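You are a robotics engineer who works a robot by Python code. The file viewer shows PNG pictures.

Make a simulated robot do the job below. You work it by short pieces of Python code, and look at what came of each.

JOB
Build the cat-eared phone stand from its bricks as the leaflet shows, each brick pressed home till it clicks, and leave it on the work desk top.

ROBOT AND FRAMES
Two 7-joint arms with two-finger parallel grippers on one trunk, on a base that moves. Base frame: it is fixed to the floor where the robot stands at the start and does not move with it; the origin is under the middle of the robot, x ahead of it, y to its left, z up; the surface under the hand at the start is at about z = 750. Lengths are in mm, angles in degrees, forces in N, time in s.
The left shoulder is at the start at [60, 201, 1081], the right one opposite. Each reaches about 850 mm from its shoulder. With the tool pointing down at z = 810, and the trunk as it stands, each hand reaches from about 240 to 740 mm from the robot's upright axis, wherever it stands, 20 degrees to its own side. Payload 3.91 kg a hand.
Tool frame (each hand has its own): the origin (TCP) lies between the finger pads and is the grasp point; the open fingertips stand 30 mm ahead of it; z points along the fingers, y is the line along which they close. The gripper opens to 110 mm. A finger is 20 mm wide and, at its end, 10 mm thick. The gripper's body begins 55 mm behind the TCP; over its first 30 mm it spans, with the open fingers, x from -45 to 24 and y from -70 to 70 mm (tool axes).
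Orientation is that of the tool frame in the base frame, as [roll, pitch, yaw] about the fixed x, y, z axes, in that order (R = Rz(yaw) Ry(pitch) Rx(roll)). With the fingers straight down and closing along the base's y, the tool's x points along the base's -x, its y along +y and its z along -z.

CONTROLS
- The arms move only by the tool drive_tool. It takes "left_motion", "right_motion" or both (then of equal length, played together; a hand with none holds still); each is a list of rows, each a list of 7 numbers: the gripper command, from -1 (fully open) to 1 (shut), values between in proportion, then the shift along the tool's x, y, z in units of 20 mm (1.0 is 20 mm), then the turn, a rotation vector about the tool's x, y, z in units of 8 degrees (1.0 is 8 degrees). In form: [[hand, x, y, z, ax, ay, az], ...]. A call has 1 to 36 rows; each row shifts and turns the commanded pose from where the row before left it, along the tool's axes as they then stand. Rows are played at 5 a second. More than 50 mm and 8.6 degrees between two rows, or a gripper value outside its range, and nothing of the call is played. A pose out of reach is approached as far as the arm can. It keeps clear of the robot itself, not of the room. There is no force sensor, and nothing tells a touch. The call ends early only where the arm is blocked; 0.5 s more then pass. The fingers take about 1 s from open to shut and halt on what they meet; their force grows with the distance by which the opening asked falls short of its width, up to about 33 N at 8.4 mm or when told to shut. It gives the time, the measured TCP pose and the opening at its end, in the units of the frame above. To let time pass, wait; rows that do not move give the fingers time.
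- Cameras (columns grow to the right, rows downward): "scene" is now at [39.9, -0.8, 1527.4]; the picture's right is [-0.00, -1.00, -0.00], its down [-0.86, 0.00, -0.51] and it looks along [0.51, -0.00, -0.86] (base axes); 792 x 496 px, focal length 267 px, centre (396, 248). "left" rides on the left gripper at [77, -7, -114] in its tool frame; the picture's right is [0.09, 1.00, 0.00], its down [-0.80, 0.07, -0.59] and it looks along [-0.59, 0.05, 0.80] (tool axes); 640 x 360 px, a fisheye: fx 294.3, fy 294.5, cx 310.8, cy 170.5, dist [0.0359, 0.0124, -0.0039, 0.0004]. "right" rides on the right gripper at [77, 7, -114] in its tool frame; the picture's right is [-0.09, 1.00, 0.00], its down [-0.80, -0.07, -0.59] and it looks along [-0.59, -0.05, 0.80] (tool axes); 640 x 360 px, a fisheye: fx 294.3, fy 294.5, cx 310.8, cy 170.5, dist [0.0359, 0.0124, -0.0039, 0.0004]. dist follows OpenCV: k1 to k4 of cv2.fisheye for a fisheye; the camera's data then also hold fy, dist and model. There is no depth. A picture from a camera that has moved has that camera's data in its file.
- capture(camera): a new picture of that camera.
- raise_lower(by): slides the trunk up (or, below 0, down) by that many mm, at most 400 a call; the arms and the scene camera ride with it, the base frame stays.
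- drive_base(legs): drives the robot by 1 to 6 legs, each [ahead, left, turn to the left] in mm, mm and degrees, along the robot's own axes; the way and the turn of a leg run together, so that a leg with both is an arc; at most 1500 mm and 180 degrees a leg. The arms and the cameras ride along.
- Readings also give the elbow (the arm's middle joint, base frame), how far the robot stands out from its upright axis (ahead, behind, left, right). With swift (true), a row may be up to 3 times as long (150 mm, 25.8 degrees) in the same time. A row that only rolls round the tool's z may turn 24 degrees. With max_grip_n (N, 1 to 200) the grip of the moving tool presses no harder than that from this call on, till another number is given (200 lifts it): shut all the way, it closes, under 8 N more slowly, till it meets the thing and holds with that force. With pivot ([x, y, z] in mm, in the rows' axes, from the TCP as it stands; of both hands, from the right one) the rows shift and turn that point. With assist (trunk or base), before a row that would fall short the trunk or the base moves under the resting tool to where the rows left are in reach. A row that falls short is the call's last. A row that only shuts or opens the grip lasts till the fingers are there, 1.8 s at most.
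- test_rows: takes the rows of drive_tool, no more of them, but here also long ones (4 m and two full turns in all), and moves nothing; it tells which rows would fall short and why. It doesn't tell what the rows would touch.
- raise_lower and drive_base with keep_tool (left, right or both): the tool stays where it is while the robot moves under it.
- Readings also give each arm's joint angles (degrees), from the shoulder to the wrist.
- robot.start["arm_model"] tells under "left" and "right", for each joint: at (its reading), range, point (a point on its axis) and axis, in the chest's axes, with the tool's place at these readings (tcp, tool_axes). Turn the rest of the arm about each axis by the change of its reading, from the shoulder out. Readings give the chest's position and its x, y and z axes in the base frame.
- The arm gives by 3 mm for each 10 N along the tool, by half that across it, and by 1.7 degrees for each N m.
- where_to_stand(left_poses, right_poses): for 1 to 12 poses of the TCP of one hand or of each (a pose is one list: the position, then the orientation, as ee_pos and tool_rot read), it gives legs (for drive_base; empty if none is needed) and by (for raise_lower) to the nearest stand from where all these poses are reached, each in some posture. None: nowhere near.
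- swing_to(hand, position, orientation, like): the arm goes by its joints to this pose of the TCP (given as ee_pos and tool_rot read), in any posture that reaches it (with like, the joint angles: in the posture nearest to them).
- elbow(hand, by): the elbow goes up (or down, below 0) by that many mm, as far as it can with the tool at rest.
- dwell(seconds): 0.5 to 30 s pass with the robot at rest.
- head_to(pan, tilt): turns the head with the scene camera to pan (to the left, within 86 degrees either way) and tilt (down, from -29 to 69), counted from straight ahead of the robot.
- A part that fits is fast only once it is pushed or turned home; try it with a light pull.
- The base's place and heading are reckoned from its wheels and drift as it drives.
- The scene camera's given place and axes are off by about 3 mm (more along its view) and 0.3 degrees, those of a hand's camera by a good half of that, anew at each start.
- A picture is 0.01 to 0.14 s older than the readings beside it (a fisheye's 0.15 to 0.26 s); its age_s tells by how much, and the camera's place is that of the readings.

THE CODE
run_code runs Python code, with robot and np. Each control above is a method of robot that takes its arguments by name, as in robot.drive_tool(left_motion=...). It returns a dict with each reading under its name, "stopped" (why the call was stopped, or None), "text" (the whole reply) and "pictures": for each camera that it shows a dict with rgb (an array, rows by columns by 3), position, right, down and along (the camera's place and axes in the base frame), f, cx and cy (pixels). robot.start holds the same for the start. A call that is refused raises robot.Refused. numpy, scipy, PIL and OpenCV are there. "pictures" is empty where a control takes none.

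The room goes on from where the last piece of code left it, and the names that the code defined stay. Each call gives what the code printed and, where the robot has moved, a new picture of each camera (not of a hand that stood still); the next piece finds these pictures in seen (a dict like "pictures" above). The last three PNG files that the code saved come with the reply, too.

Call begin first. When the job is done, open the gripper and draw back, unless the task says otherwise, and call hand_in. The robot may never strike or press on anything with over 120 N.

Request:
begin()

```text
The code runs in /workdir/runs/start0.
time: 0.0
left_ee_pos: [434.0, 94.6, 1081.6]
left_tool_rot: [-180.0, 0.0, 180.0]
left_finger_gap: 110.0
left_joint angles: [-30.4, 24.2, -7.7, 95.0, -16.3, 69.8, 30.0]
left_elbow: [180.4, 238.8, 1396.2]
right_ee_pos: [451.6, -244.5, 994.1]
right_tool_rot: [179.9, 0.1, 180.0]
right_finger_gap: 110.2
right_joint angles: [-8.1, 24.1, -10.2, 101.9, -19.4, 55.4, 10.0]
right_elbow: [196.4, -285.8, 1380.5]
trunk travel left (down, up): [-525.0, 65.0]
robot x, y, heading: [2.3, 4.1, 0.1]
stands out: [500.0, 287.0, 307.0, 351.0]
chest position: [2.7, 0.3, 1080.7]
chest axes: [[1.0, 0.0, -0.0018], [0.0, 1.0, 0.0003], [0.0018, -0.0003, 1.0]]
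head pan, tilt: [-0.2, 59.6]
at 0 s; pictures: scene, right, left
```

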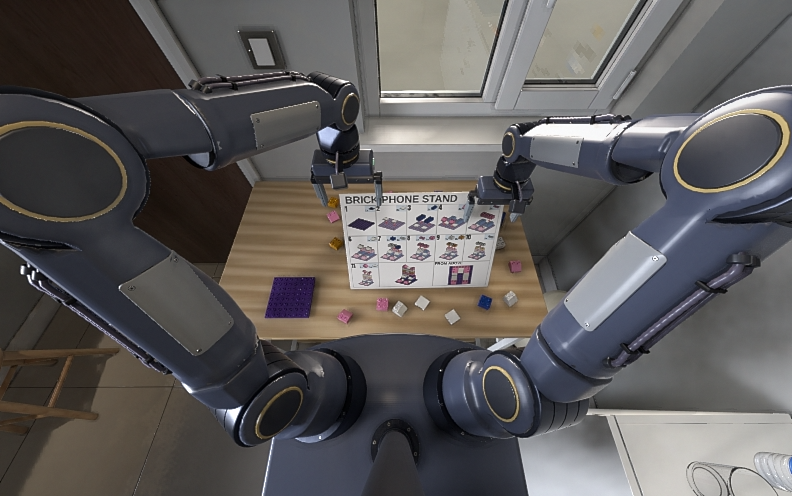

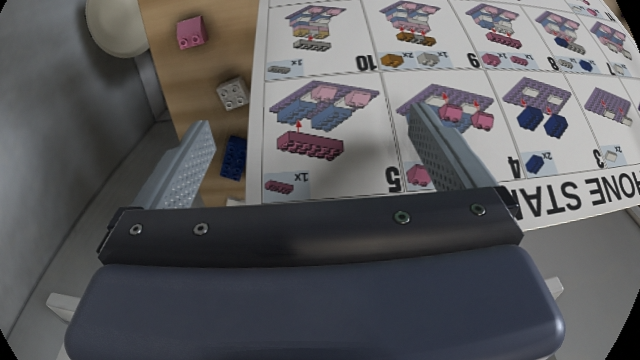

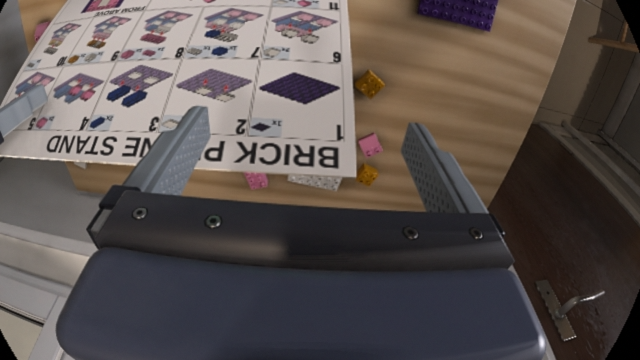

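```python
from PIL import Image
import cv2, os
print(robot.start.keys())
for k,v in robot.start.items():
    if k not in('pictures','text'): print(k, v)
P=robot.start['pictures']
for k,p in P.items():
    print(k,{a:b for a,b in p.items() if a!='rgb'})
im=Image.fromarray(P['scene']['rgb']).crop((210,160,570,350)).resize((1800,950),Image.LANCZOS); im.save('a.png')
print(os.listdir('.'))
```

```text
dict_keys(['stopped', 'text', 'time', 'left_ee_pos', 'left_tool_rot', 'left_finger_gap', 'left_joint angles', 'left_elbow', 'right_ee_pos', 'right_tool_rot', 'right_finger_gap', 'right_joint angles', 'right_elbow', 'trunk travel left (down, up)', 'robot x, y, heading', 'stands out', 'chest position', 'chest axes', 'head pan, tilt', 'pictures', 'arm_model'])
stopped None
time 0.0
left_ee_pos [434.0, 94.6, 1081.6]
left_tool_rot [-180.0, 0.0, 180.0]
left_finger_gap 110.0
left_joint angles [-30.4, 24.2, -7.7, 95.0, -16.3, 69.8, 30.0]
left_elbow [180.4, 238.8, 1396.2]
right_ee_pos [451.6, -244.5, 994.1]
right_tool_rot [179.9, 0.1, 180.0]
right_finger_gap 110.2
right_joint angles [-8.1, 24.1, -10.2, 101.9, -19.4, 55.4, 10.0]
right_elbow [196.4, -285.8, 1380.5]
trunk travel left (down, up) [-525.0, 65.0]
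robot x, y, heading [2.3, 4.1, 0.1]
stands out [500.0, 287.0, 307.0, 351.0]
chest position [2.7, 0.3, 1080.7]
chest axes [[1.0, 0.0, -0.0018], [0.0, 1.0, 0.0003], [0.0018, -0.0003, 1.0]]
head pan, tilt [-0.2, 59.6]
arm_model {'left': {'at': [-30.42, 24.23, -7.68, 94.97, -16.28, 69.82, 30.01], 'range': [[-129.0, 129.0], [-84.0, 118.0], [-147.0, 147.0], [2.0, 152.0], [-164.0, 164.0], [-115.0, 115.0], [-172.0, 172.0]], 'point': [[58.3, 146.5, -150.9], [58.0, 201.8, 0.3], [93.8, 213.7, 94.4], [177.1, 241.6, 314.1], [258.3, 194.7, 279.9], [431.0, 95.0, 207.2], [431.2, 95.0, 137.2]], 'axis': [[-0.0017, 0.3432, 0.9393], [0.5069, 0.8099, -0.295], [-0.3522, -0.1178, -0.9285], [0.3972, 0.8795, -0.2623], [-0.8137, 0.4697, 0.3425], [0.5003, 0.8659, 0.0012], [-0.0029, 0.0003, 1.0]], 'slides': [False, False, False, False, False, False, False], 'tcp': [431.6, 95.0, 2.2], 'tool_axes': [[-1.0, 0.0001, -0.0029], [0.0001, 1.0, -0.0003], [0.0029, -0.0003, -1.0]]}, 'right': {'at': [-8.11, 24.13, -10.22, 101.88, -19.38, 55.41, 9.98], 'range': [[-129.0, 129.0], [-84.0, 118.0], [-147.0, 147.0], [2.0, 152.0], [-164.0, 164.0], [-115.0, 115.0], [-172.0, 172.0]], 'point': [[58.3, -145.9, -150.8], [58.0, -201.1, 0.4], [98.9, -227.3, 89.4], [194.3, -288.4, 297.1], [275.4, -274.1, 240.7], [447.7, -243.8, 120.7], [447.9, -243.8, 50.7]], 'axis': [[0.0017, 0.3426, -0.9395], [-0.1416, 0.9301, 0.3389], [0.4031, -0.2585, 0.8779], [0.0211, 0.9616, 0.2735], [0.8123, 0.143, -0.5654], [-0.1736, 0.9848, -0.0003], [0.0028, 0.0002, -1.0]], 'slides': [False, False, False, False, False, False, False], 'tcp': [448.3, -243.8, -84.3], 'tool_axes': [[-1.0, -0.0002, -0.0028], [-0.0002, 1.0, 0.0002], [0.0028, 0.0002, -1.0]]}}
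scene {'position': array([ 3.9900e+01, -8.0000e-01,  1.5274e+03]), 'right': array([-3.6e-03, -1.0e+00, -3.0e-04]), 'down': array([-0.863 ,  0.0032, -0.5052]), 'along': array([ 0.5052, -0.0015, -0.863 ]), 'f': 267.4, 'cx': 396.0, 'cy': 248.0, 'age_s': 0.109}
right {'position': array([ 375.4, -237.8, 1108.3]), 'right': array([0.0874, 0.9961, 0.0014]), 'down': array([ 0.802 , -0.0713,  0.593 ]), 'along': array([ 0.5908, -0.0508, -0.8052]), 'f': 294.3, 'cx': 310.8, 'cy': 170.5, 'fy': 294.5, 'dist': array([ 0.0359,  0.0124, -0.0039,  0.0004]), 'model': 'fisheye', 'age_s': 0.227}
left {'position': array([ 359.7,   87.6, 1196.7]), 'right': array([-0.0879,  0.9961,  0.002 ]), 'down': array([0.8015, 0.0696, 0.594 ]), 'along': array([ 0.5915,  0.0538, -0.8045]), 'f': 294.3, 'cx': 310.8, 'cy': 170.5, 'fy': 294.5, 'dist': array([ 0.0359,  0.0124, -0.0039,  0.0004]), 'model': 'fisheye', 'age_s': 0.17}
['now.json', '.link', '.new', 'a.png', '.mark', '.shown', 'printed.txt', 'pics']
at 0 s; pictures: a.png
```

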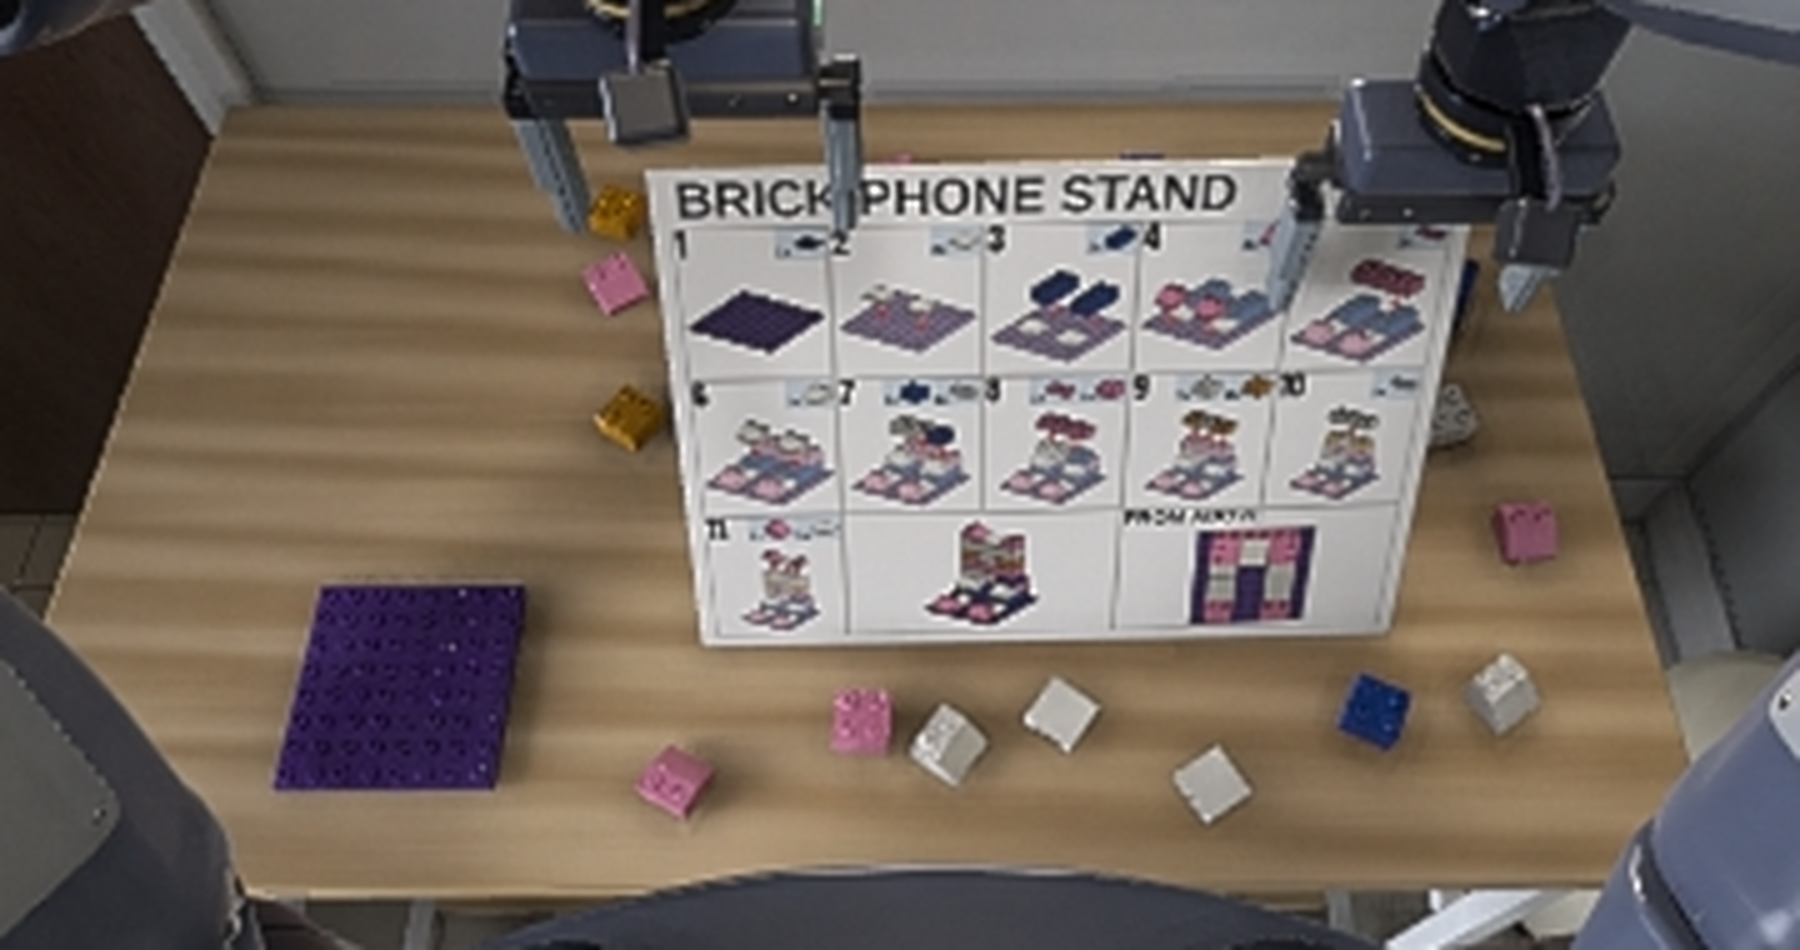

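```python
lib = r'''
import numpy as np, cv2, time
from PIL import Image, ImageDraw
from scipy.spatial.transform import Rotation as Rot
def Rm(rpy): return Rot.from_euler('xyz',rpy,degrees=True).as_matrix()
def rpy(R): return Rot.from_matrix(R).as_euler('xyz',degrees=True)
def camR(p): return np.array([p['right'],p['down'],p['along']],float).T
def rays(p,uv):
    uv=np.atleast_2d(np.array(uv,float))
    x=(uv[:,0]-p['cx'])/p['f']; y=(uv[:,1]-p['cy'])/p.get('fy',p['f'])
    if p.get('model')=='fisheye':
        td=np.hypot(x,y); k=p['dist']; t=td.copy()
        for _ in range(12):
            t2=t*t
            f=t*(1+k[0]*t2+k[1]*t2**2+k[2]*t2**3+k[3]*t2**4)-td
            df=1+3*k[0]*t2+5*k[1]*t2**2+7*k[2]*t2**3+9*k[3]*t2**4
            t-=f/df
        s=np.where(td>1e-9,np.sin(t)/np.maximum(td,1e-9),1)
        d=np.stack([x*s,y*s,np.cos(t)],1)
    else:
        d=np.stack([x,y,np.ones_like(x)],1); d/=np.linalg.norm(d,axis=1)[:,None]
    return d@camR(p).T
def proj(p,X):
    X=np.array(X,float); sh=X.shape[:-1]; X=X.reshape(-1,3)
    c=(X-np.array(p['position']))@camR(p)
    if p.get('model')=='fisheye':
        r=np.hypot(c[:,0],c[:,1]); t=np.arctan2(r,c[:,2]); k=p['dist']; t2=t*t
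        td=t*(1+k[0]*t2+k[1]*t2**2+k[2]*t2**3+k[3]*t2**4)
        s=td/np.maximum(r,1e-9); x=c[:,0]*s; y=c[:,1]*s
    else:
        x=c[:,0]/c[:,2]; y=c[:,1]/c[:,2]
    return np.stack([x*p['f']+p['cx'],y*p.get('fy',p['f'])+p['cy']],1).reshape(sh+(2,))
def onz(p,uv,z):
    d=rays(p,uv); o=np.array(p['position'],float)
    return np.squeeze(o+d*((z-o[2])/d[:,2])[:,None])
def tri(obs):
    A=np.zeros((3,3)); b=np.zeros(3)
    for p,uv in obs:
        d=rays(p,uv)[0]; M=np.eye(3)-np.outer(d,d); A+=M; b+=M@np.array(p['position'])
    X=np.linalg.solve(A,b)
    return X,[np.round(proj(p,X)-np.array(uv),1).tolist() for p,uv in obs]
def rect(p,o,ex,ey,w,h,s):
    """picture of plane: origin o (top-left), ex right, ey down, w,h mm, s px/mm"""
    u,v=np.meshgrid((np.arange(int(w*s))+.5)/s,(np.arange(int(h*s))+.5)/s)
    X=np.array(o,float)+u[...,None]*np.array(ex,float)+v[...,None]*np.array(ey,float)
    m=proj(p,X).astype(np.float32)
    return cv2.remap(np.ascontiguousarray(p['rgb']),m[...,0],m[...,1],cv2.INTER_CUBIC)
def save(a,n): Image.fromarray(a).save(n)
def crop(p,box,s,n=None,gam=1.0):
    a=p['rgb'] if isinstance(p,dict) else p
    a=a[box[1]:box[3],box[0]:box[2]]
    a=cv2.resize(a,None,fx=s,fy=s,interpolation=cv2.INTER_CUBIC)
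    if gam!=1: a=(255*(a/255.)**gam).astype(np.uint8)
    if n: save(a,n)
    return a
'''
open('lib.py','w').write(lib); exec(lib)
np.set_printoptions(precision=2,suppress=True,linewidth=160)
S=P['scene'];L=P['left'];Rr=P['right']
print(tri([(S,(339.2,194)),(L,(356,177))]))
print(onz(S,[(350,289),(488,287)],750))
print('table',onz(S,[(256,181),(215,290),(259,338),(550,320),(520,215)],750))
print('plate',onz(S,[(274,277),(315,277),(309,317),(265,317)],758))
print(onz(S,[(345,316),(382,304),(400,308.5),(422,302.5),(452,316.5),(485,302),(510,298.5),(515,266),(500,243),(336,243),(333,216),(333,202)],765))
print(onz(Rr,[(191,33),(232,93),(234,158),(236,203)],765))
print(onz(L,[(370,82),(370,145),(369,174),(315,180),(257,181),(80,165)],765))
```

```text
(array([ 494.12,  137.23, 1018.76]), [[1.0, 0.1], [3.1, 0.6]])
[[ 348.66  140.57  750.  ]
 [ 353.66 -287.17  750.  ]]
table [[ 803.64  549.59  750.  ]
 [ 346.92  556.9   750.  ]
 [ 202.91  384.5   750.  ]
 [ 250.55 -449.37  750.  ]
 [ 632.11 -452.82  750.  ]]
plate [[386.39 380.77 758.  ]
 [385.91 252.2  758.  ]
 [259.65 250.7  758.  ]
 [260.12 378.18 758.  ]]
[[ 260.16  145.34  765.  ]
 [ 295.39   39.75  765.  ]
 [ 281.65  -13.07  765.  ]
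 [ 299.53  -78.21  765.  ]
 [ 257.58 -162.2   765.  ]
 [ 300.37 -264.4   765.  ]
 [ 310.87 -340.6   765.  ]
 [ 418.5  -380.08  765.  ]
 [ 504.25 -349.54  765.  ]
 [ 506.32  198.24  765.  ]
 [ 618.8   221.25  765.  ]
 [ 682.92  228.65  765.  ]]
[[ 414.63 -382.38  765.  ]
 [ 498.08 -347.55  765.  ]
 [ 595.41 -367.13  765.  ]
 [ 681.54 -385.58  765.  ]]
[[ 500.35  192.5   765.  ]
 [ 613.37  214.12  765.  ]
 [ 675.8   225.16  765.  ]
 [ 698.39  126.23  765.  ]
 [ 710.48   17.24  765.  ]
 [ 705.91 -388.86  765.  ]]
at 0 s; pictures: none, as the robot has not moved
```

```python
print(tri([(S,(440.5,208)),(L,(86,124)),(Rr,(516,168))]))
print(tri([(S,(409,208)),(L,(157,126)),(Rr,(598,157))]))
print(tri([(S,(468,236.5)),(Rr,(366,62))]))
print(tri([(S,(350,239)),(L,(337,57))]))
crop(L,(0,0,400,200),4,'a.png');crop(Rr,(240,0,640,240),4,'b.png')
```

```text
(array([ 478.92, -118.1 ,  982.16]), [[0.2, -0.1], [0.7, -1.5], [0.4, 2.0]])
(array([478.34, -36.62, 981.66]), [[0.3, 0.3], [1.0, -2.4], [0.4, 4.0]])
(array([ 435.8 , -202.02,  907.25]), [[0.7, 1.0], [2.9, 3.6]])
(array([430.64, 121.9 , 909.8 ]), [[0.6, -0.1], [1.7, -0.1]])
at 0 s; pictures: a.png, b.png
```

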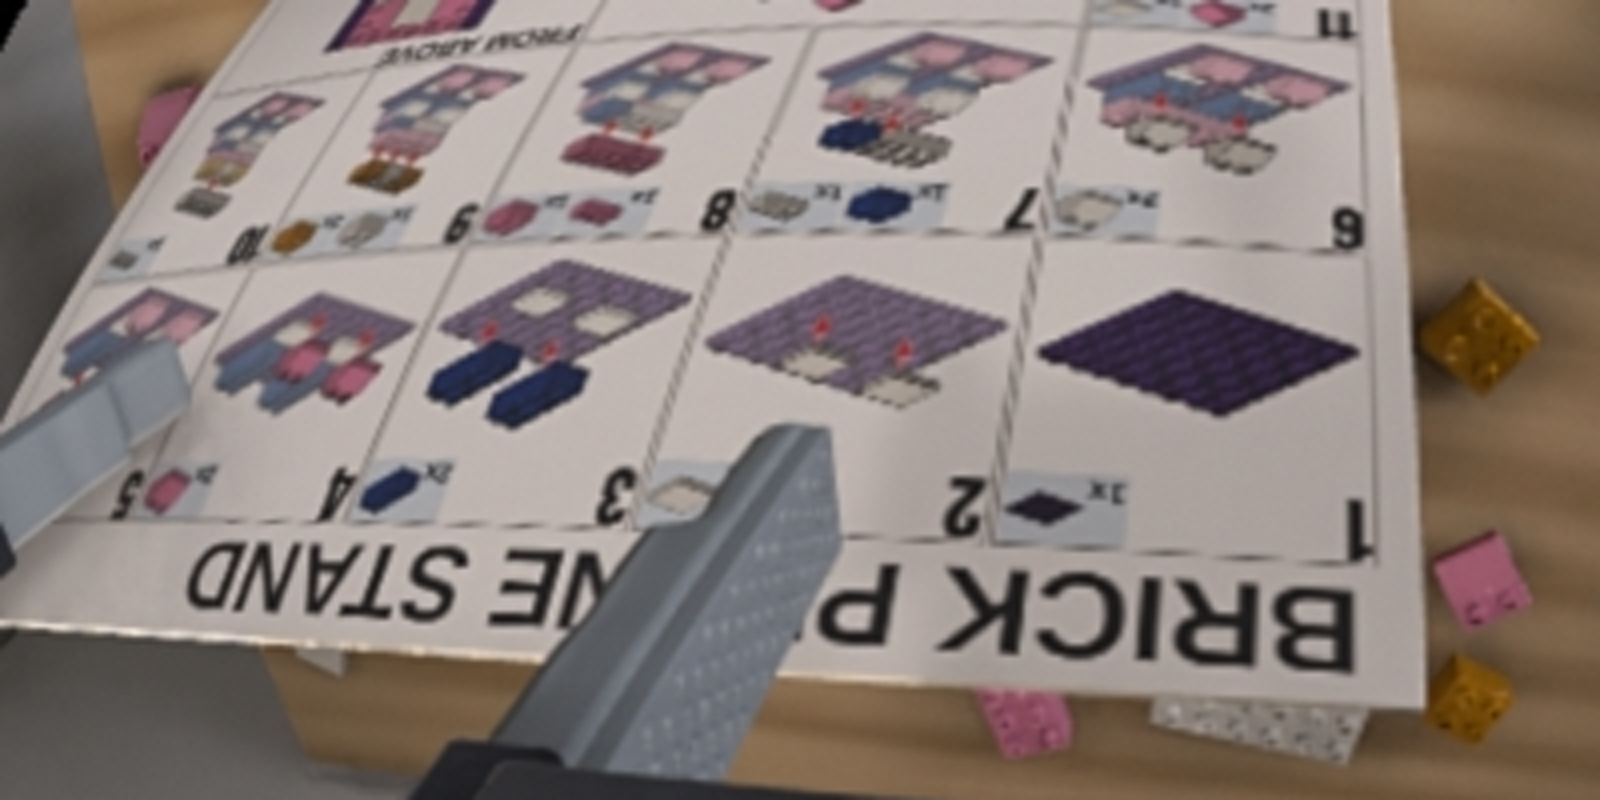

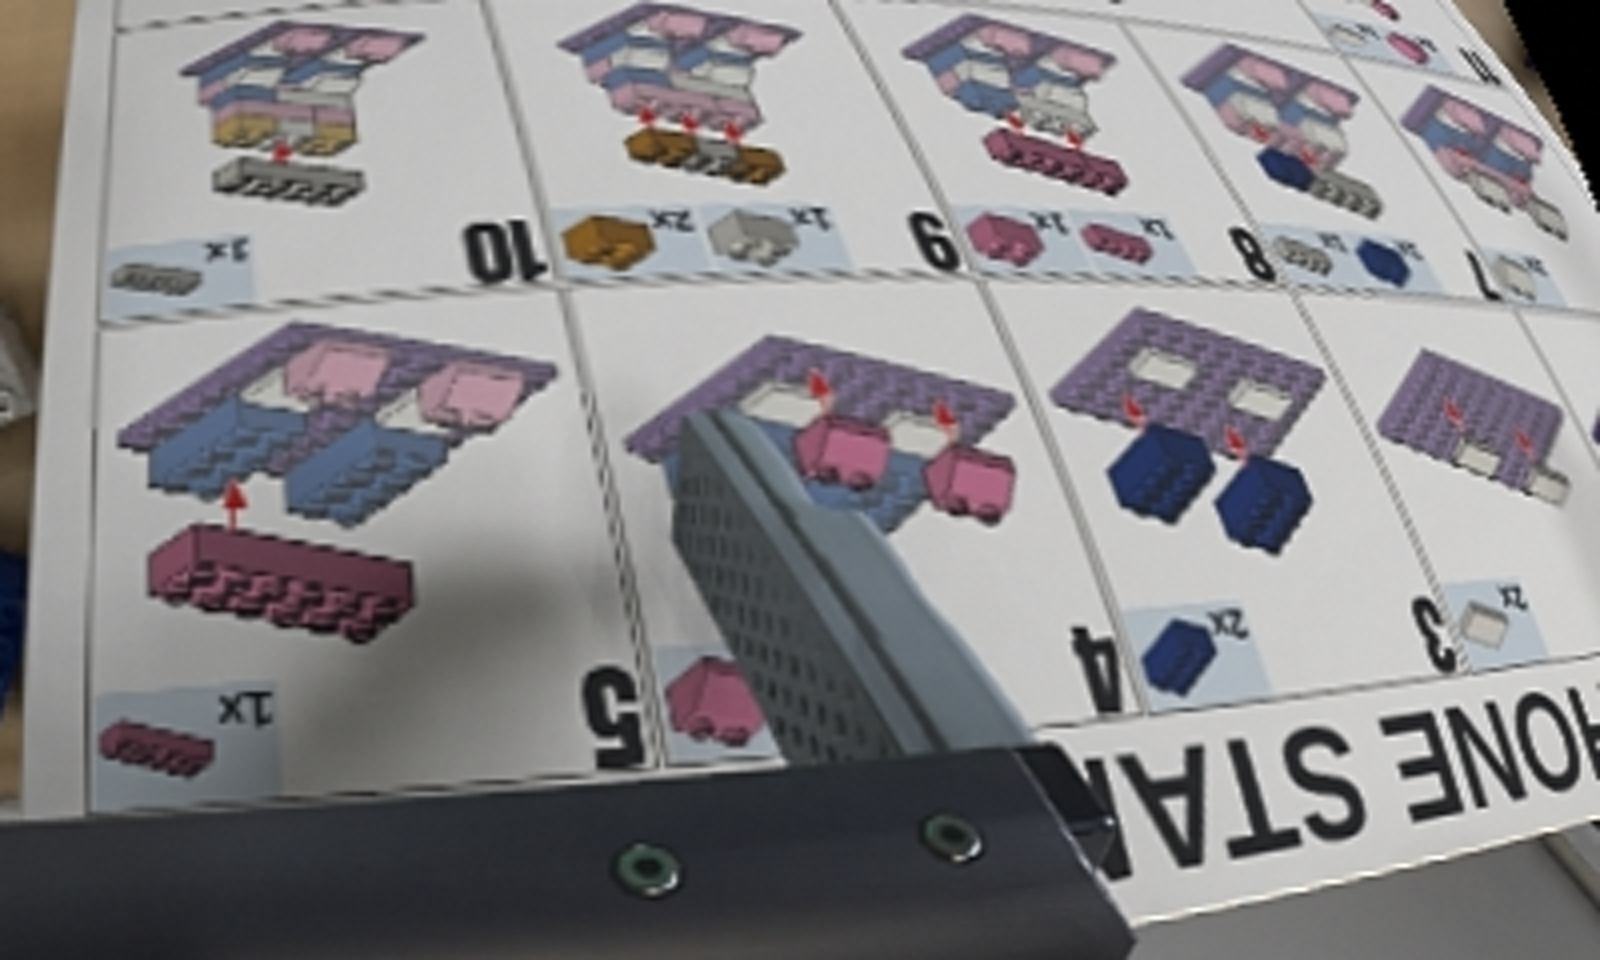

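```python
lib2 = r'''
ST={}
def upd(r):
    for k,v in r.items():
        if k not in('pictures','text'): ST[k]=v
    return r
def pose(h): return np.array(ST[h+'_ee_pos'],float),Rm(ST[h+'_tool_rot'])
def Rz(a): return Rot.from_euler('z',a,degrees=True).as_matrix()
def Ry(a): return Rot.from_euler('y',a,degrees=True).as_matrix()
def Rx(a): return Rot.from_euler('x',a,degrees=True).as_matrix()
R0=np.diag([-1.,1,-1])
def down(yaw=0,pitch=0,roll=0): return Rz(yaw)@Rx(roll)@Ry(-pitch)@R0
def gcmd(gap): return float(np.clip(1-2*gap/110.,-1,1))
def mkrows(p0,Ra,p1,Rb,g,step=40,astep=8,n=None):
    p0=np.array(p0,float);p1=np.array(p1,float)
    rv=Rot.from_matrix(Ra.T@Rb).as_rotvec()
    if n is None: n=int(max(np.ceil(np.linalg.norm(p1-p0)/step),np.ceil(np.degrees(np.linalg.norm(rv))/astep),1))
    rows=[]
    for i in range(n):
        Rp=Ra@Rot.from_rotvec(rv*i/n).as_matrix()
        rows.append([g]+list(Rp.T@(p1-p0)/n/20)+list(np.degrees(rv)/n/8))
    return [[float(x) for x in r] for r in rows]
GR={'left':-1.,'right':-1.}
def show(h):
    p,R=pose(h); print(h,'t=%.1f'%ST['time'],'pos',p,'rot',ST[h+'_tool_rot'],'gap',ST[h+'_finger_gap'],'q',ST[h+'_joint angles'],'stopped',ST['stopped'])
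def play(h,rows,**kw):
    for i in range(0,len(rows),36):
        r=upd(robot.drive_tool(**{h+'_motion':rows[i:i+36]},**kw))
        if r['stopped']: print('STOPPED',r['stopped']); break
    return r
def path(h,wps,step=40,astep=8):
    p,R=pose(h); rows=[]
    for w in wps:
        p1=np.array(w[0],float); R1=R if w[1] is None else w[1]
        rows+=mkrows(p,R,p1,R1,GR[h],step,astep); p,R=p1,R1
    return rows
def go(h,p1,R1=None,step=40,astep=8,quiet=False,**kw):
    r=play(h,path(h,[(p1,R1)],step,astep),**kw)
    if not quiet: show(h)
    return r
def test(h,wps):
    rows=path(h,wps,step=200,astep=30)
    r=robot.test_rows(**{h+'_motion':rows}); return r['text']
def cap(c):
    r=robot.capture(camera=c); return r['pictures'][c]
'''
open('lib2.py','w').write(lib2); exec(lib2)
upd(robot.start)
r=go('right',[410,-244.5,1020],down(),step=20)
r=go('right',[400,-280,1090],down())
print(r['text']); print(r['pictures'].keys())
for s in (50,135,220):
  for pit in (20,30,38):
    c=np.array([351+.5*s,88,750+.866*s]); R=down(0,pit)
    a=np.radians(pit+20); cam=c-210*np.array([np.sin(a),0,-np.cos(a)])
    tcp=cam-R@np.array([77,-7,-114])
    print(s,pit,tcp,test('left',[(tcp,R)]))
```

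```text
right t=1.7 pos [ 409.3 -244.4 1021. ] rot [179.9, 0.0, 180.0] gap 110.2 q [-10.3, 15.5, -10.2, 108.8, -20.6, 57.8, 11.8] stopped None
right t=2.6 pos [ 399.8 -280.4 1090. ] rot [179.8, 0.0, 180.0] gap 110.2 q [-9.3, 7.6, -10.4, 102.3, -19.7, 71.0, 5.5] stopped None
time: 2.6
left_ee_pos: [434.1, 94.7, 1081.4]
left_tool_rot: [-180.0, -0.1, 180.0]
left_finger_gap: 110.0
left_joint angles: [-30.3, 24.3, -7.7, 94.9, -16.2, 69.9, 29.9]
left_elbow: [181.9, 241.3, 1394.1]
right_ee_pos: [399.8, -280.4, 1090.0]
right_tool_rot: [179.8, 0.0, 180.0]
right_finger_gap: 110.2
right_joint angles: [-9.3, 7.6, -10.4, 102.3, -19.7, 71.0, 5.5]
right_elbow: [104.4, -310.3, 1397.6]
right joints allow a turn about the tool's z of: [170.0, -180.0]
trunk travel left (down, up): [-525.0, 65.0]
robot x, y, heading: [2.3, 4.1, 0.1]
stands out: [487.0, 287.0, 307.0, 372.0]
chest position: [2.4, 0.2, 1080.6]
chest axes: [[1.0, 0.0001, -0.0016], [-0.0001, 1.0, 0.0004], [0.0016, -0.0004, 1.0]]
head pan, tilt: [-0.2, 59.6]
dict_keys([])
50 20 [352.36  95.   873.38] every row is in reach
50 30 [338.81  95.   868.06] every row is in reach
50 38 [328.77  95.   862.16] left hand would fall short: row 2 (row 2: the arm would meet the robot's body; short by 17.0 mm and 3.0 degrees; the last pose is in reach with the trunk moved by -50.0 mm; with assist the robot looks for a place from which the rows are in reach)
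135 20 [394.86  95.   946.99] every row is in reach
135 30 [381.31  95.   941.67] every row is in reach
135 38 [371.27  95.   935.77] every row is in reach
220 20 [ 437.36   95.   1020.6 ] every row is in reach
220 30 [ 423.81   95.   1015.28] every row is in reach
220 38 [ 413.77   95.   1009.38] every row is in reach
at 3 s; pictures: scene, right
```

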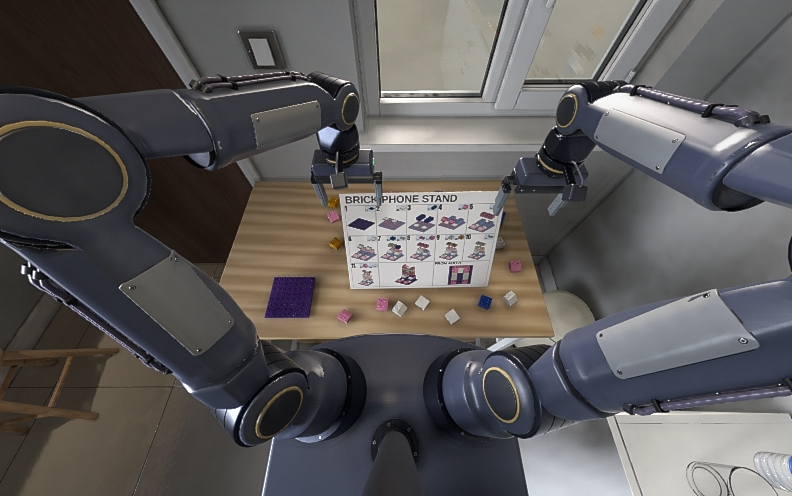

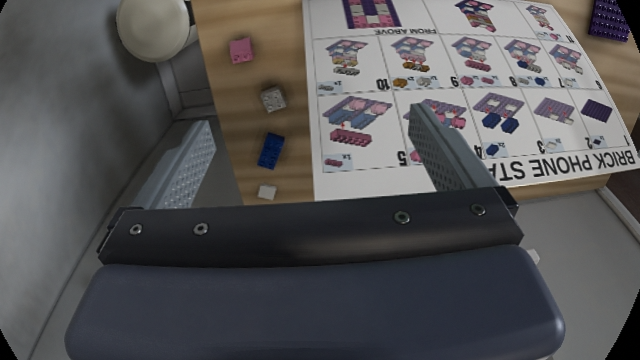

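```python
LO=np.array([349.,141,750]); LU=np.array([0.5,0,0.866]); LX=np.array([0.012,-1,0]); LX/=np.linalg.norm(LX)
def leafpose(h,u,s,pit=30,d=210):
    c=LO+LX*u+LU*s; R=down(0,pit)
    a=np.radians(pit+18); cam=c-d*np.array([np.sin(a),0,-np.cos(a)])
    return cam-R@np.array([77,-7 if h=='left' else 7,-114]),R
def leafrect(p,u,s,w=180,hh=110,sc=8): return rect(p,LO+LX*(u-w/2)+LU*(s+hh/2),LX,-LU,w,hh,sc)
LP={}
go('left',[410,60,1081],down(0,30))
for u,s in [(95,220),(215,220)]:
    go('left',*leafpose('left',u,s)); robot.dwell(seconds=0.5)
    LP[u,s]=cap('left')
save(leafrect(LP[95,220],95,220),'a.png');save(leafrect(LP[215,220],215,220),'b.png')
```

```text
left t=4.4 pos [ 409.9   58.9 1081.4] rot [179.9, 30.2, -179.9] gap 110.0 q [-48.3, 14.2, -11.3, 118.2, -46.8, 43.8, 65.9] stopped None
left t=5.7 pos [ 427.5   55.4 1022.7] rot [-180.0, 30.0, 180.0] gap 110.0 q [-46.6, 23.4, -14.9, 120.6, -54.6, 32.2, 74.3] stopped None
left t=7.6 pos [ 427.5  -66.8 1017.9] rot [179.9, 30.0, 180.0] gap 110.0 q [-55.2, 38.2, -9.6, 105.6, -48.8, 39.9, 81.7] stopped None
at 8 s; pictures: scene, left, a.png, b.png
```

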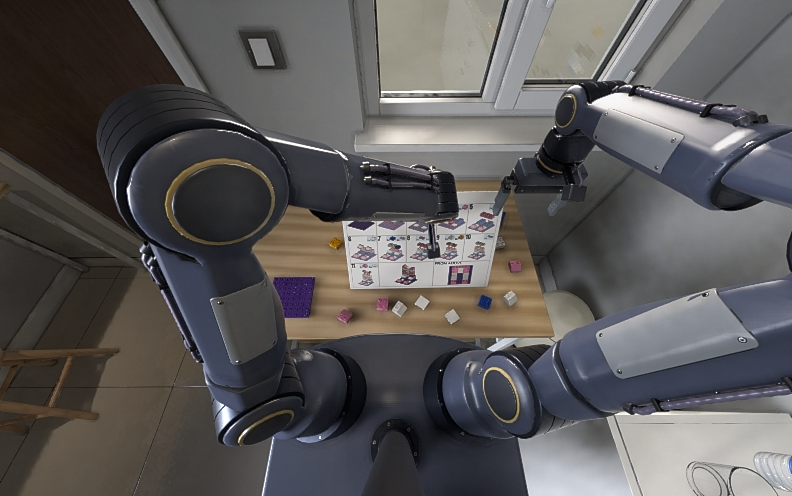

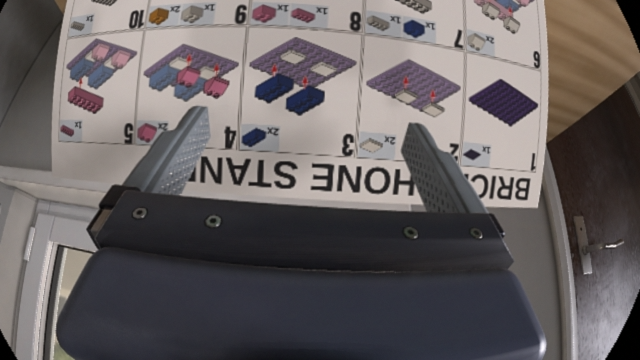

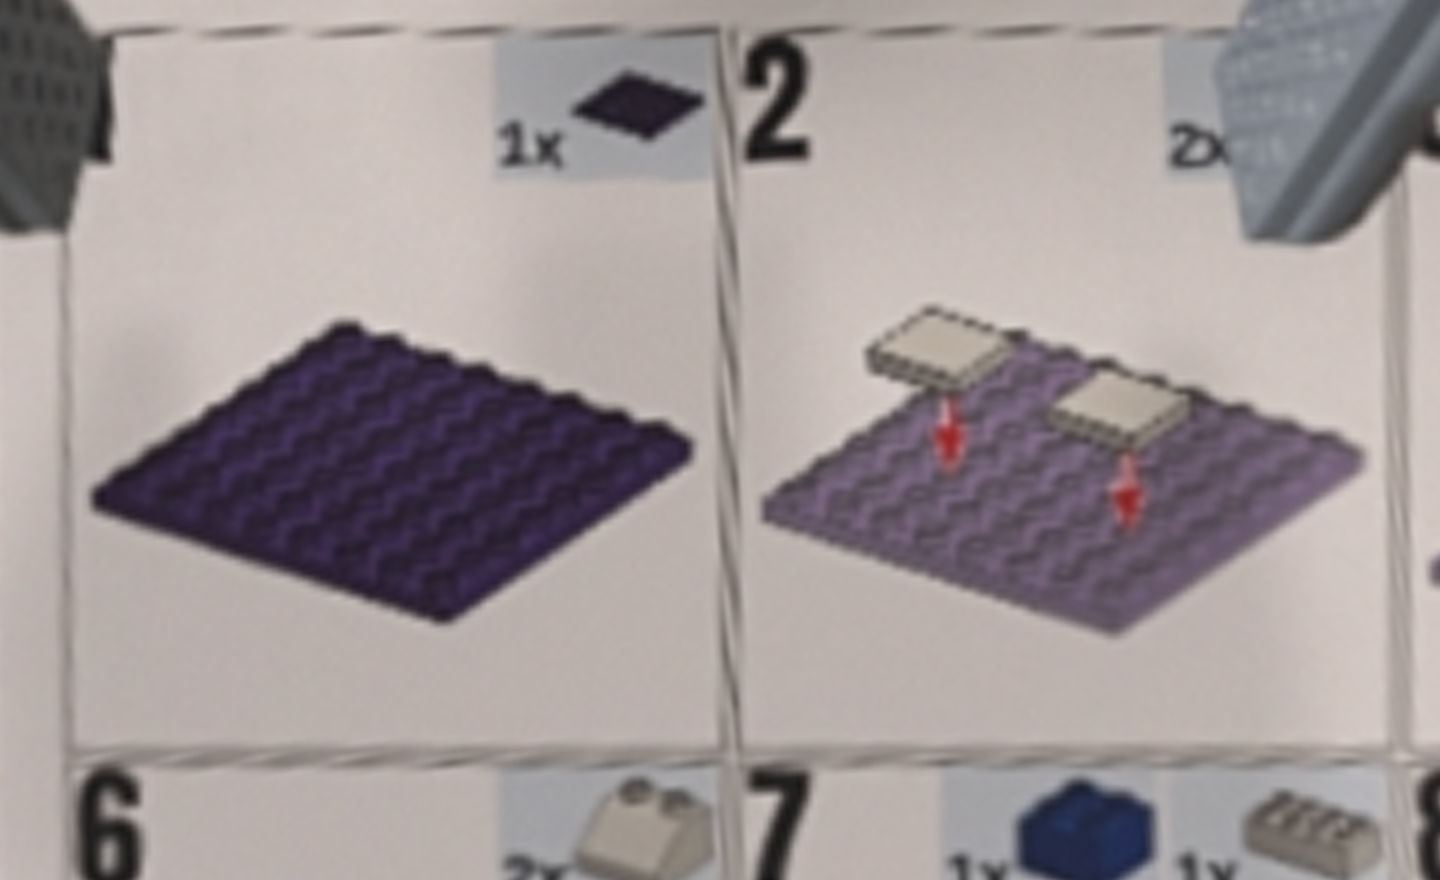

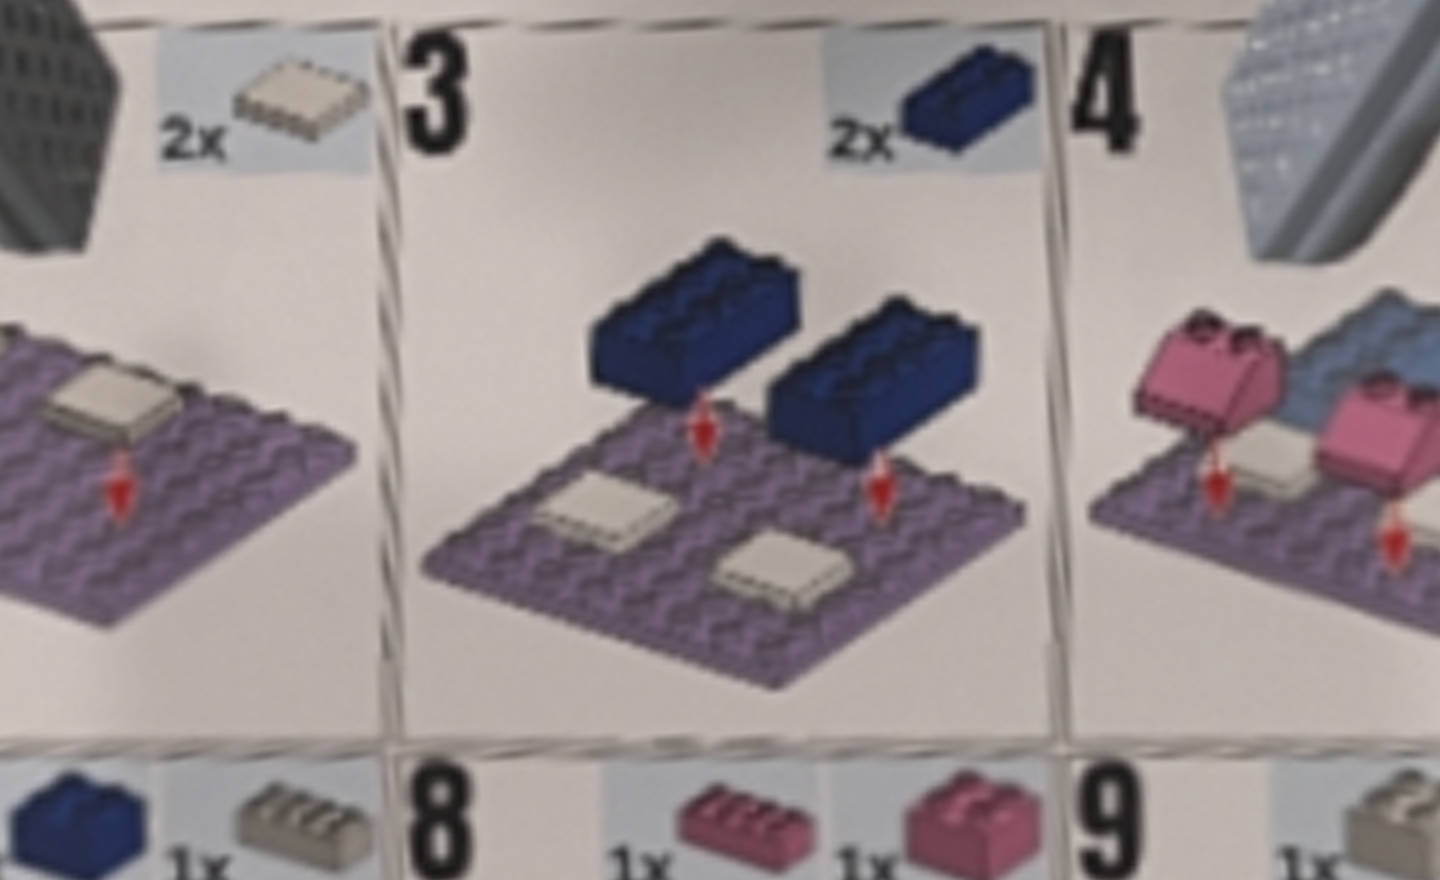

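```python
print(leafpose('left',215,220)[0])
for u,s in [(215,130),(95,130),(95,50),(215,50)]:
    go('left',*leafpose('left',u,s,pit=30 if s>100 else 26,d=205)); robot.dwell(seconds=0.5)
    LP[u,s]=cap('left')
save(leafrect(LP[95,130],95,130),'a.png');save(leafrect(LP[215,130],215,130),'b.png');save(leafrect(LP[95,50],70,50,130,100,11),'c.png')
```

```text
[ 429.2   -66.98 1020.81]
left t=9.1 pos [391.  -67.7 939.9] rot [179.9, 30.0, 179.9] gap 110.0 q [-63.6, 47.2, -17.5, 114.3, -58.3, 26.7, 100.9] stopped None
left t=10.9 pos [385.4  52.7 941.2] rot [-179.7, 29.9, 179.9] gap 110.0 q [-66.2, 38.7, -37.4, 131.3, -78.1, 10.4, 109.3] stopped None
left t=12.3 pos [350.7  52.4 872.1] rot [-180.0, 26.1, -179.9] gap 110.0 q [-50.4, 47.1, -18.6, 135.0, -119.5, 20.3, 153.7] stopped None
left t=13.8 pos [355.4 -67.7 871.5] rot [179.9, 25.8, -179.9] gap 110.0 q [-61.1, 56.1, -12.6, 117.4, -73.9, 23.0, 121.9] stopped None
at 14 s; pictures: scene, left, a.png, b.png, c.png
```

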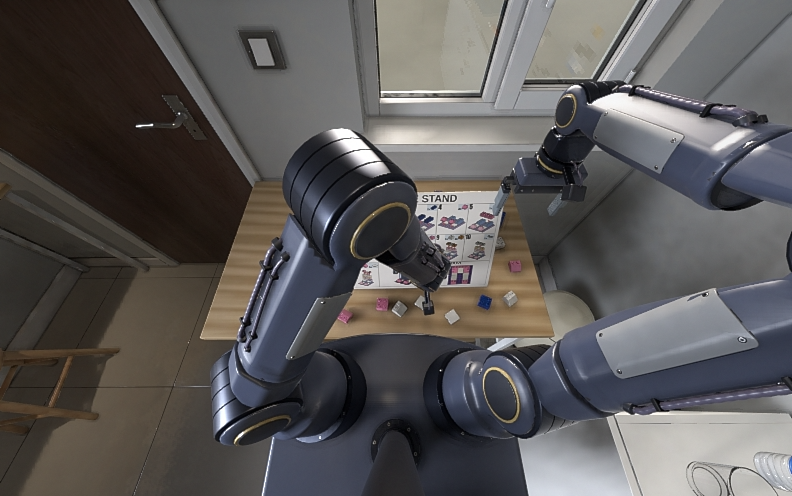

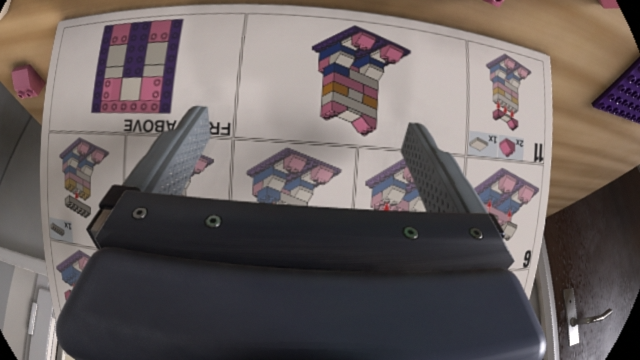

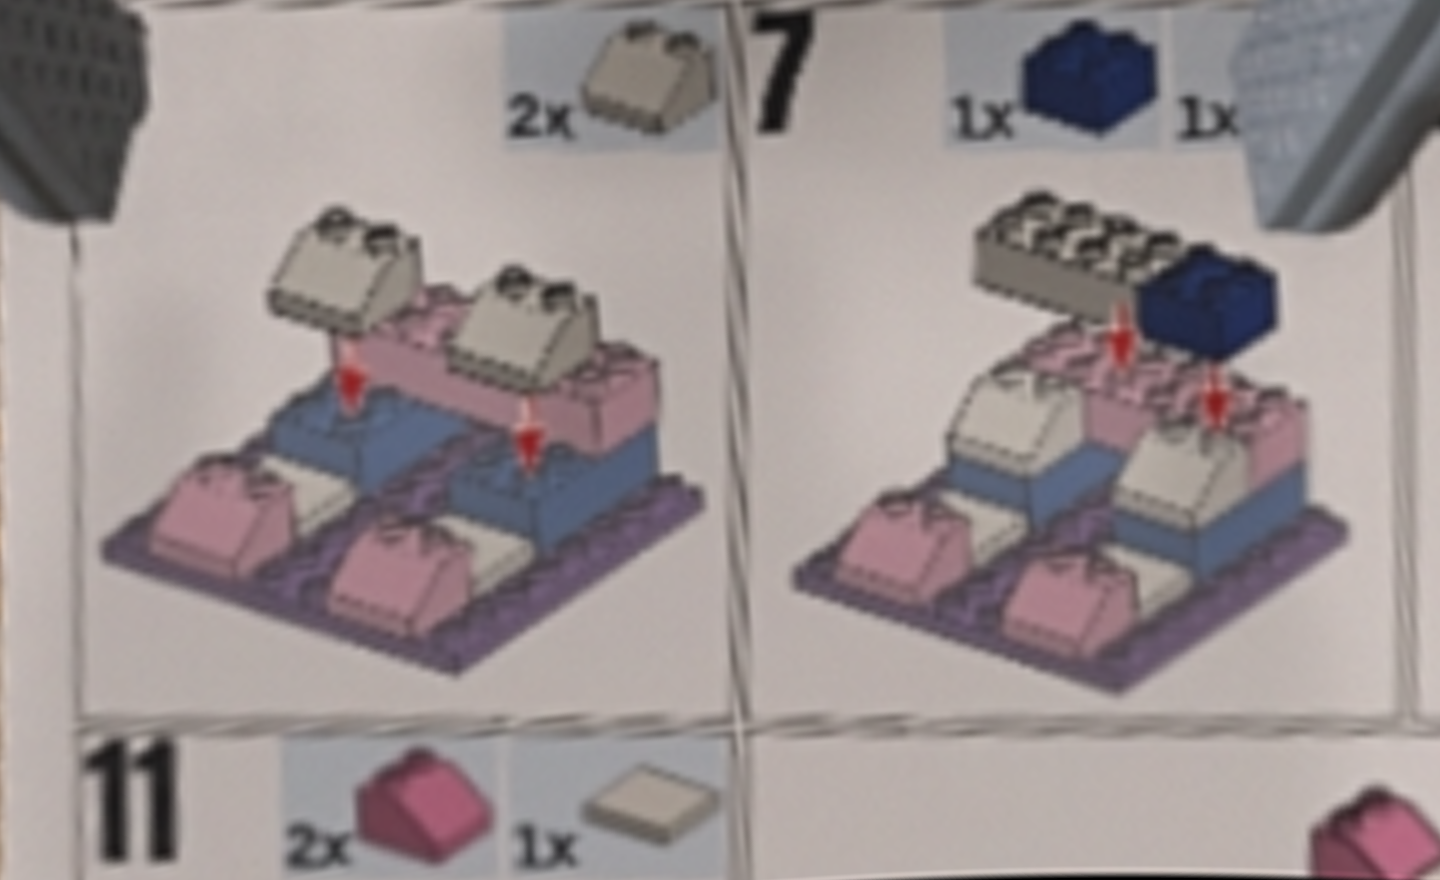

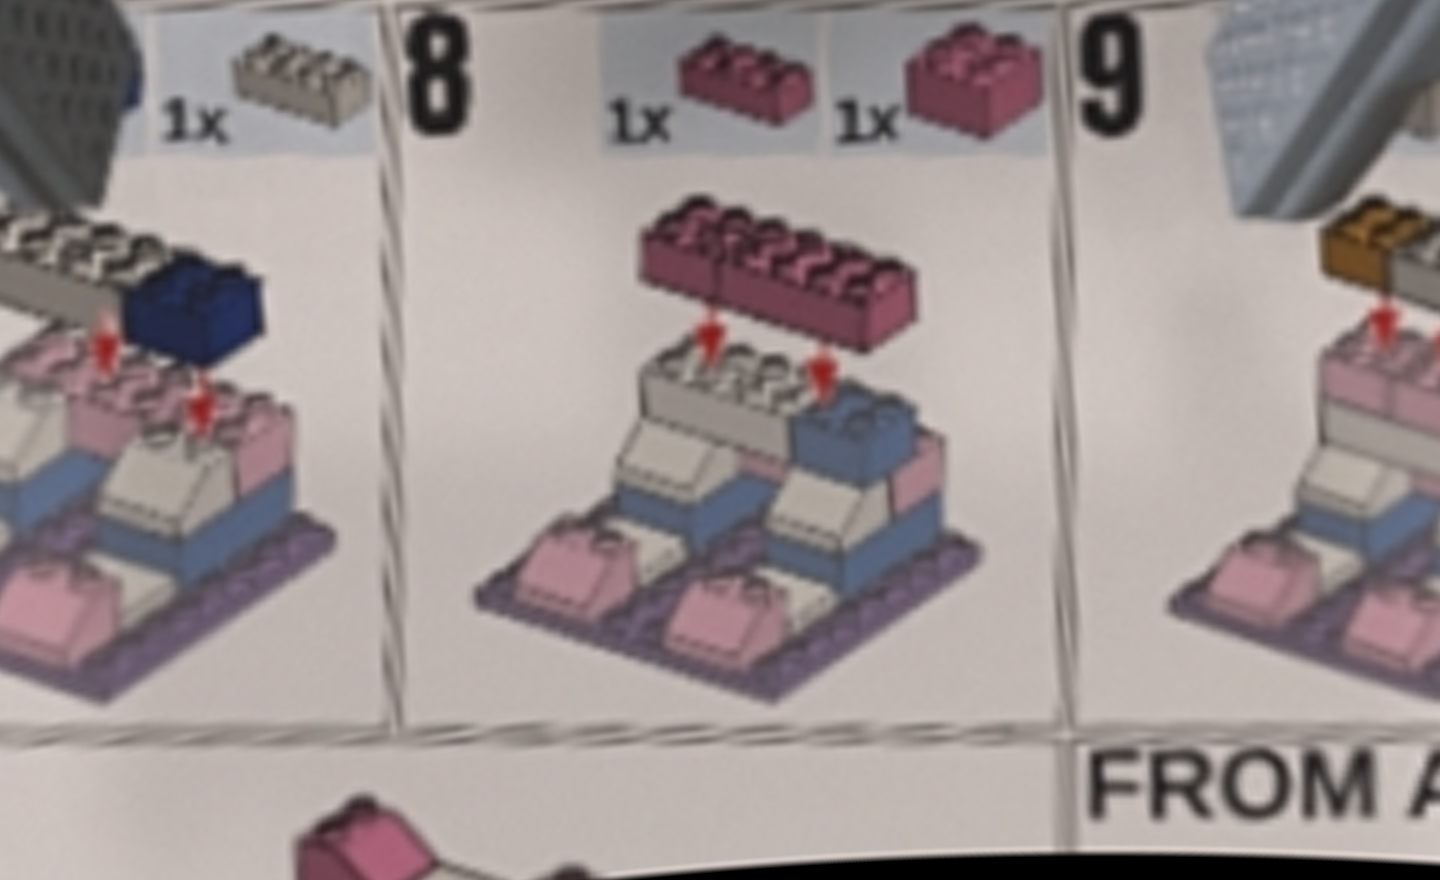

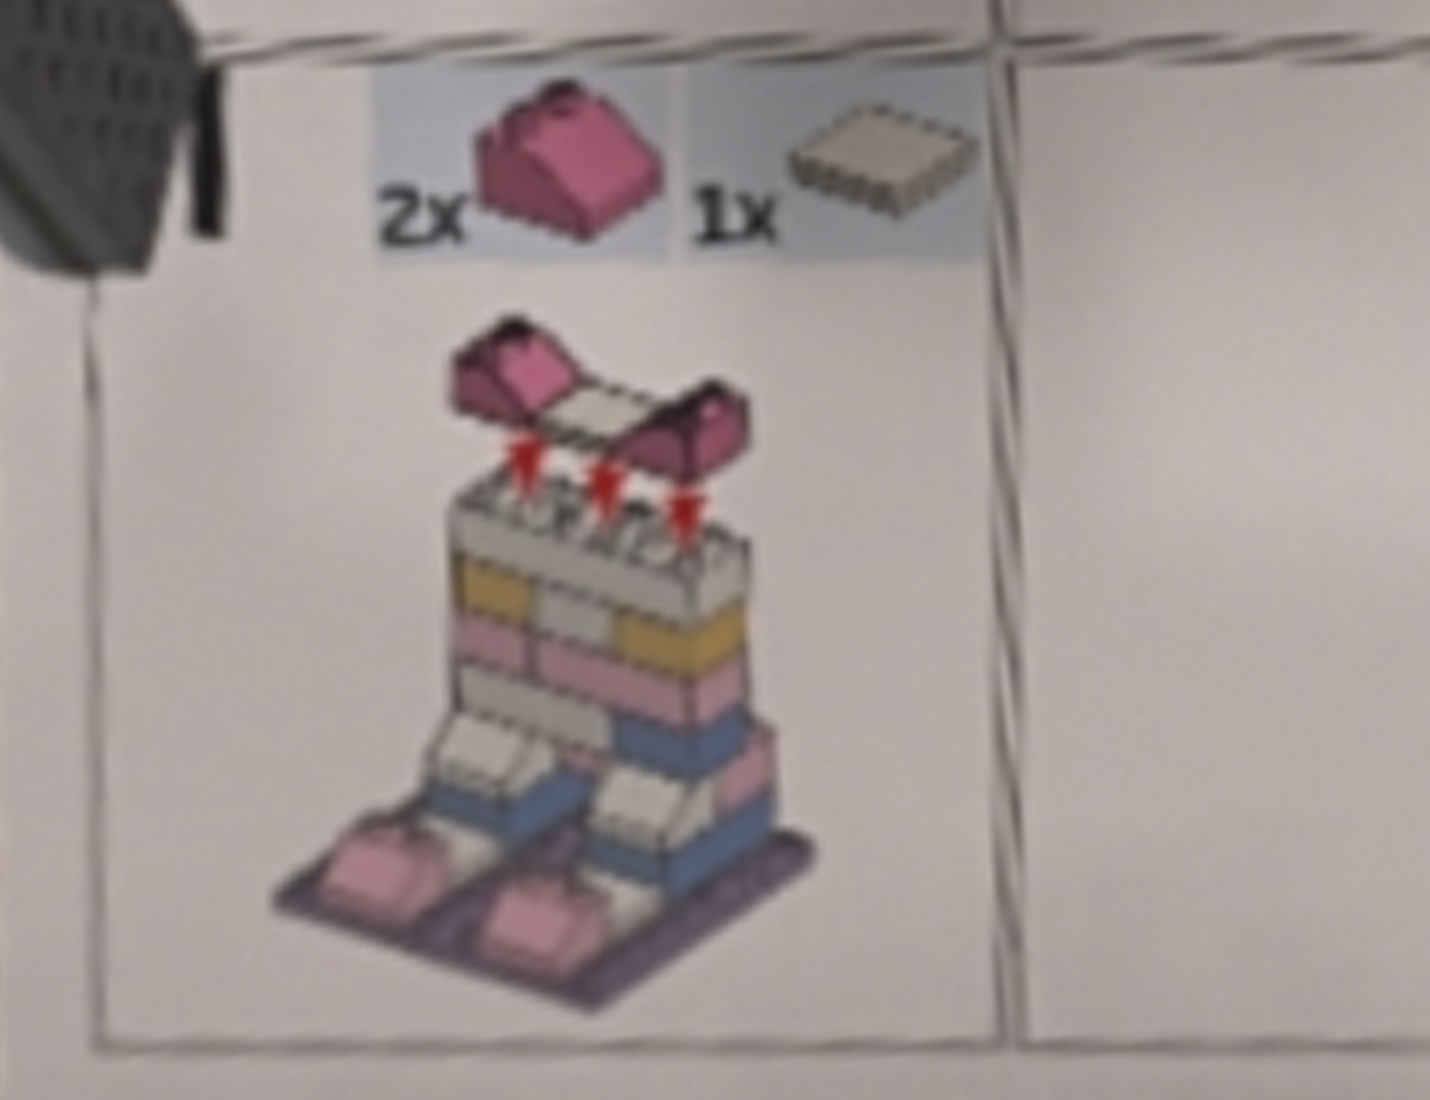

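```python
save(leafrect(LP[215,50],270,50,200,100,7),'a.png')
go('left',[400,0,1000],down(0,15))
go('left',[380,200,1000],down())
for u,s in [(335,220),(335,130),(335,50)]:
    go('right',*leafpose('right',u,s,pit=30 if s>100 else 26,d=205)); robot.dwell(seconds=0.5)
    LP[u,s]=cap('right')
save(np.vstack([leafrect(LP[335,220],335,222,180,95,7),leafrect(LP[335,130],335,132,180,95,7)]),'b.png');save(leafrect(LP[335,50],335,50,130,100,10),'c.png')
```

```text
left t=15.5 pos [ 396.3    0.4 1000.6] rot [-179.8, 14.9, 179.5] gap 110.0 q [-33.2, 30.9, 7.1, 111.7, -41.1, 46.1, 67.5] stopped None
left t=17.2 pos [381.2 200.9 998.9] rot [179.7, 0.2, -179.7] gap 110.0 q [-4.4, 15.7, 3.7, 116.7, -26.7, 53.4, 25.2] stopped None
right t=18.4 pos [ 435.9 -200.8 1016.3] rot [-179.7, 30.0, -179.8] gap 110.2 q [-19.6, 10.1, -12.4, 126.7, -54.5, 23.9, 49.4] stopped None
right t=20.2 pos [ 387.2 -200.8  939. ] rot [-179.6, 29.9, -179.7] gap 110.2 q [-18.9, 18.6, -17.1, 139.5, -117.1, 15.9, 112.6] stopped None
right t=21.6 pos [ 354.8 -199.1  869.3] rot [179.8, 26.3, 180.0] gap 110.2 q [1.0, 32.2, -1.4, 143.6, -144.7, 28.6, 137.3] stopped None
at 22 s; pictures: scene, right, left, a.png, b.png, c.png
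```

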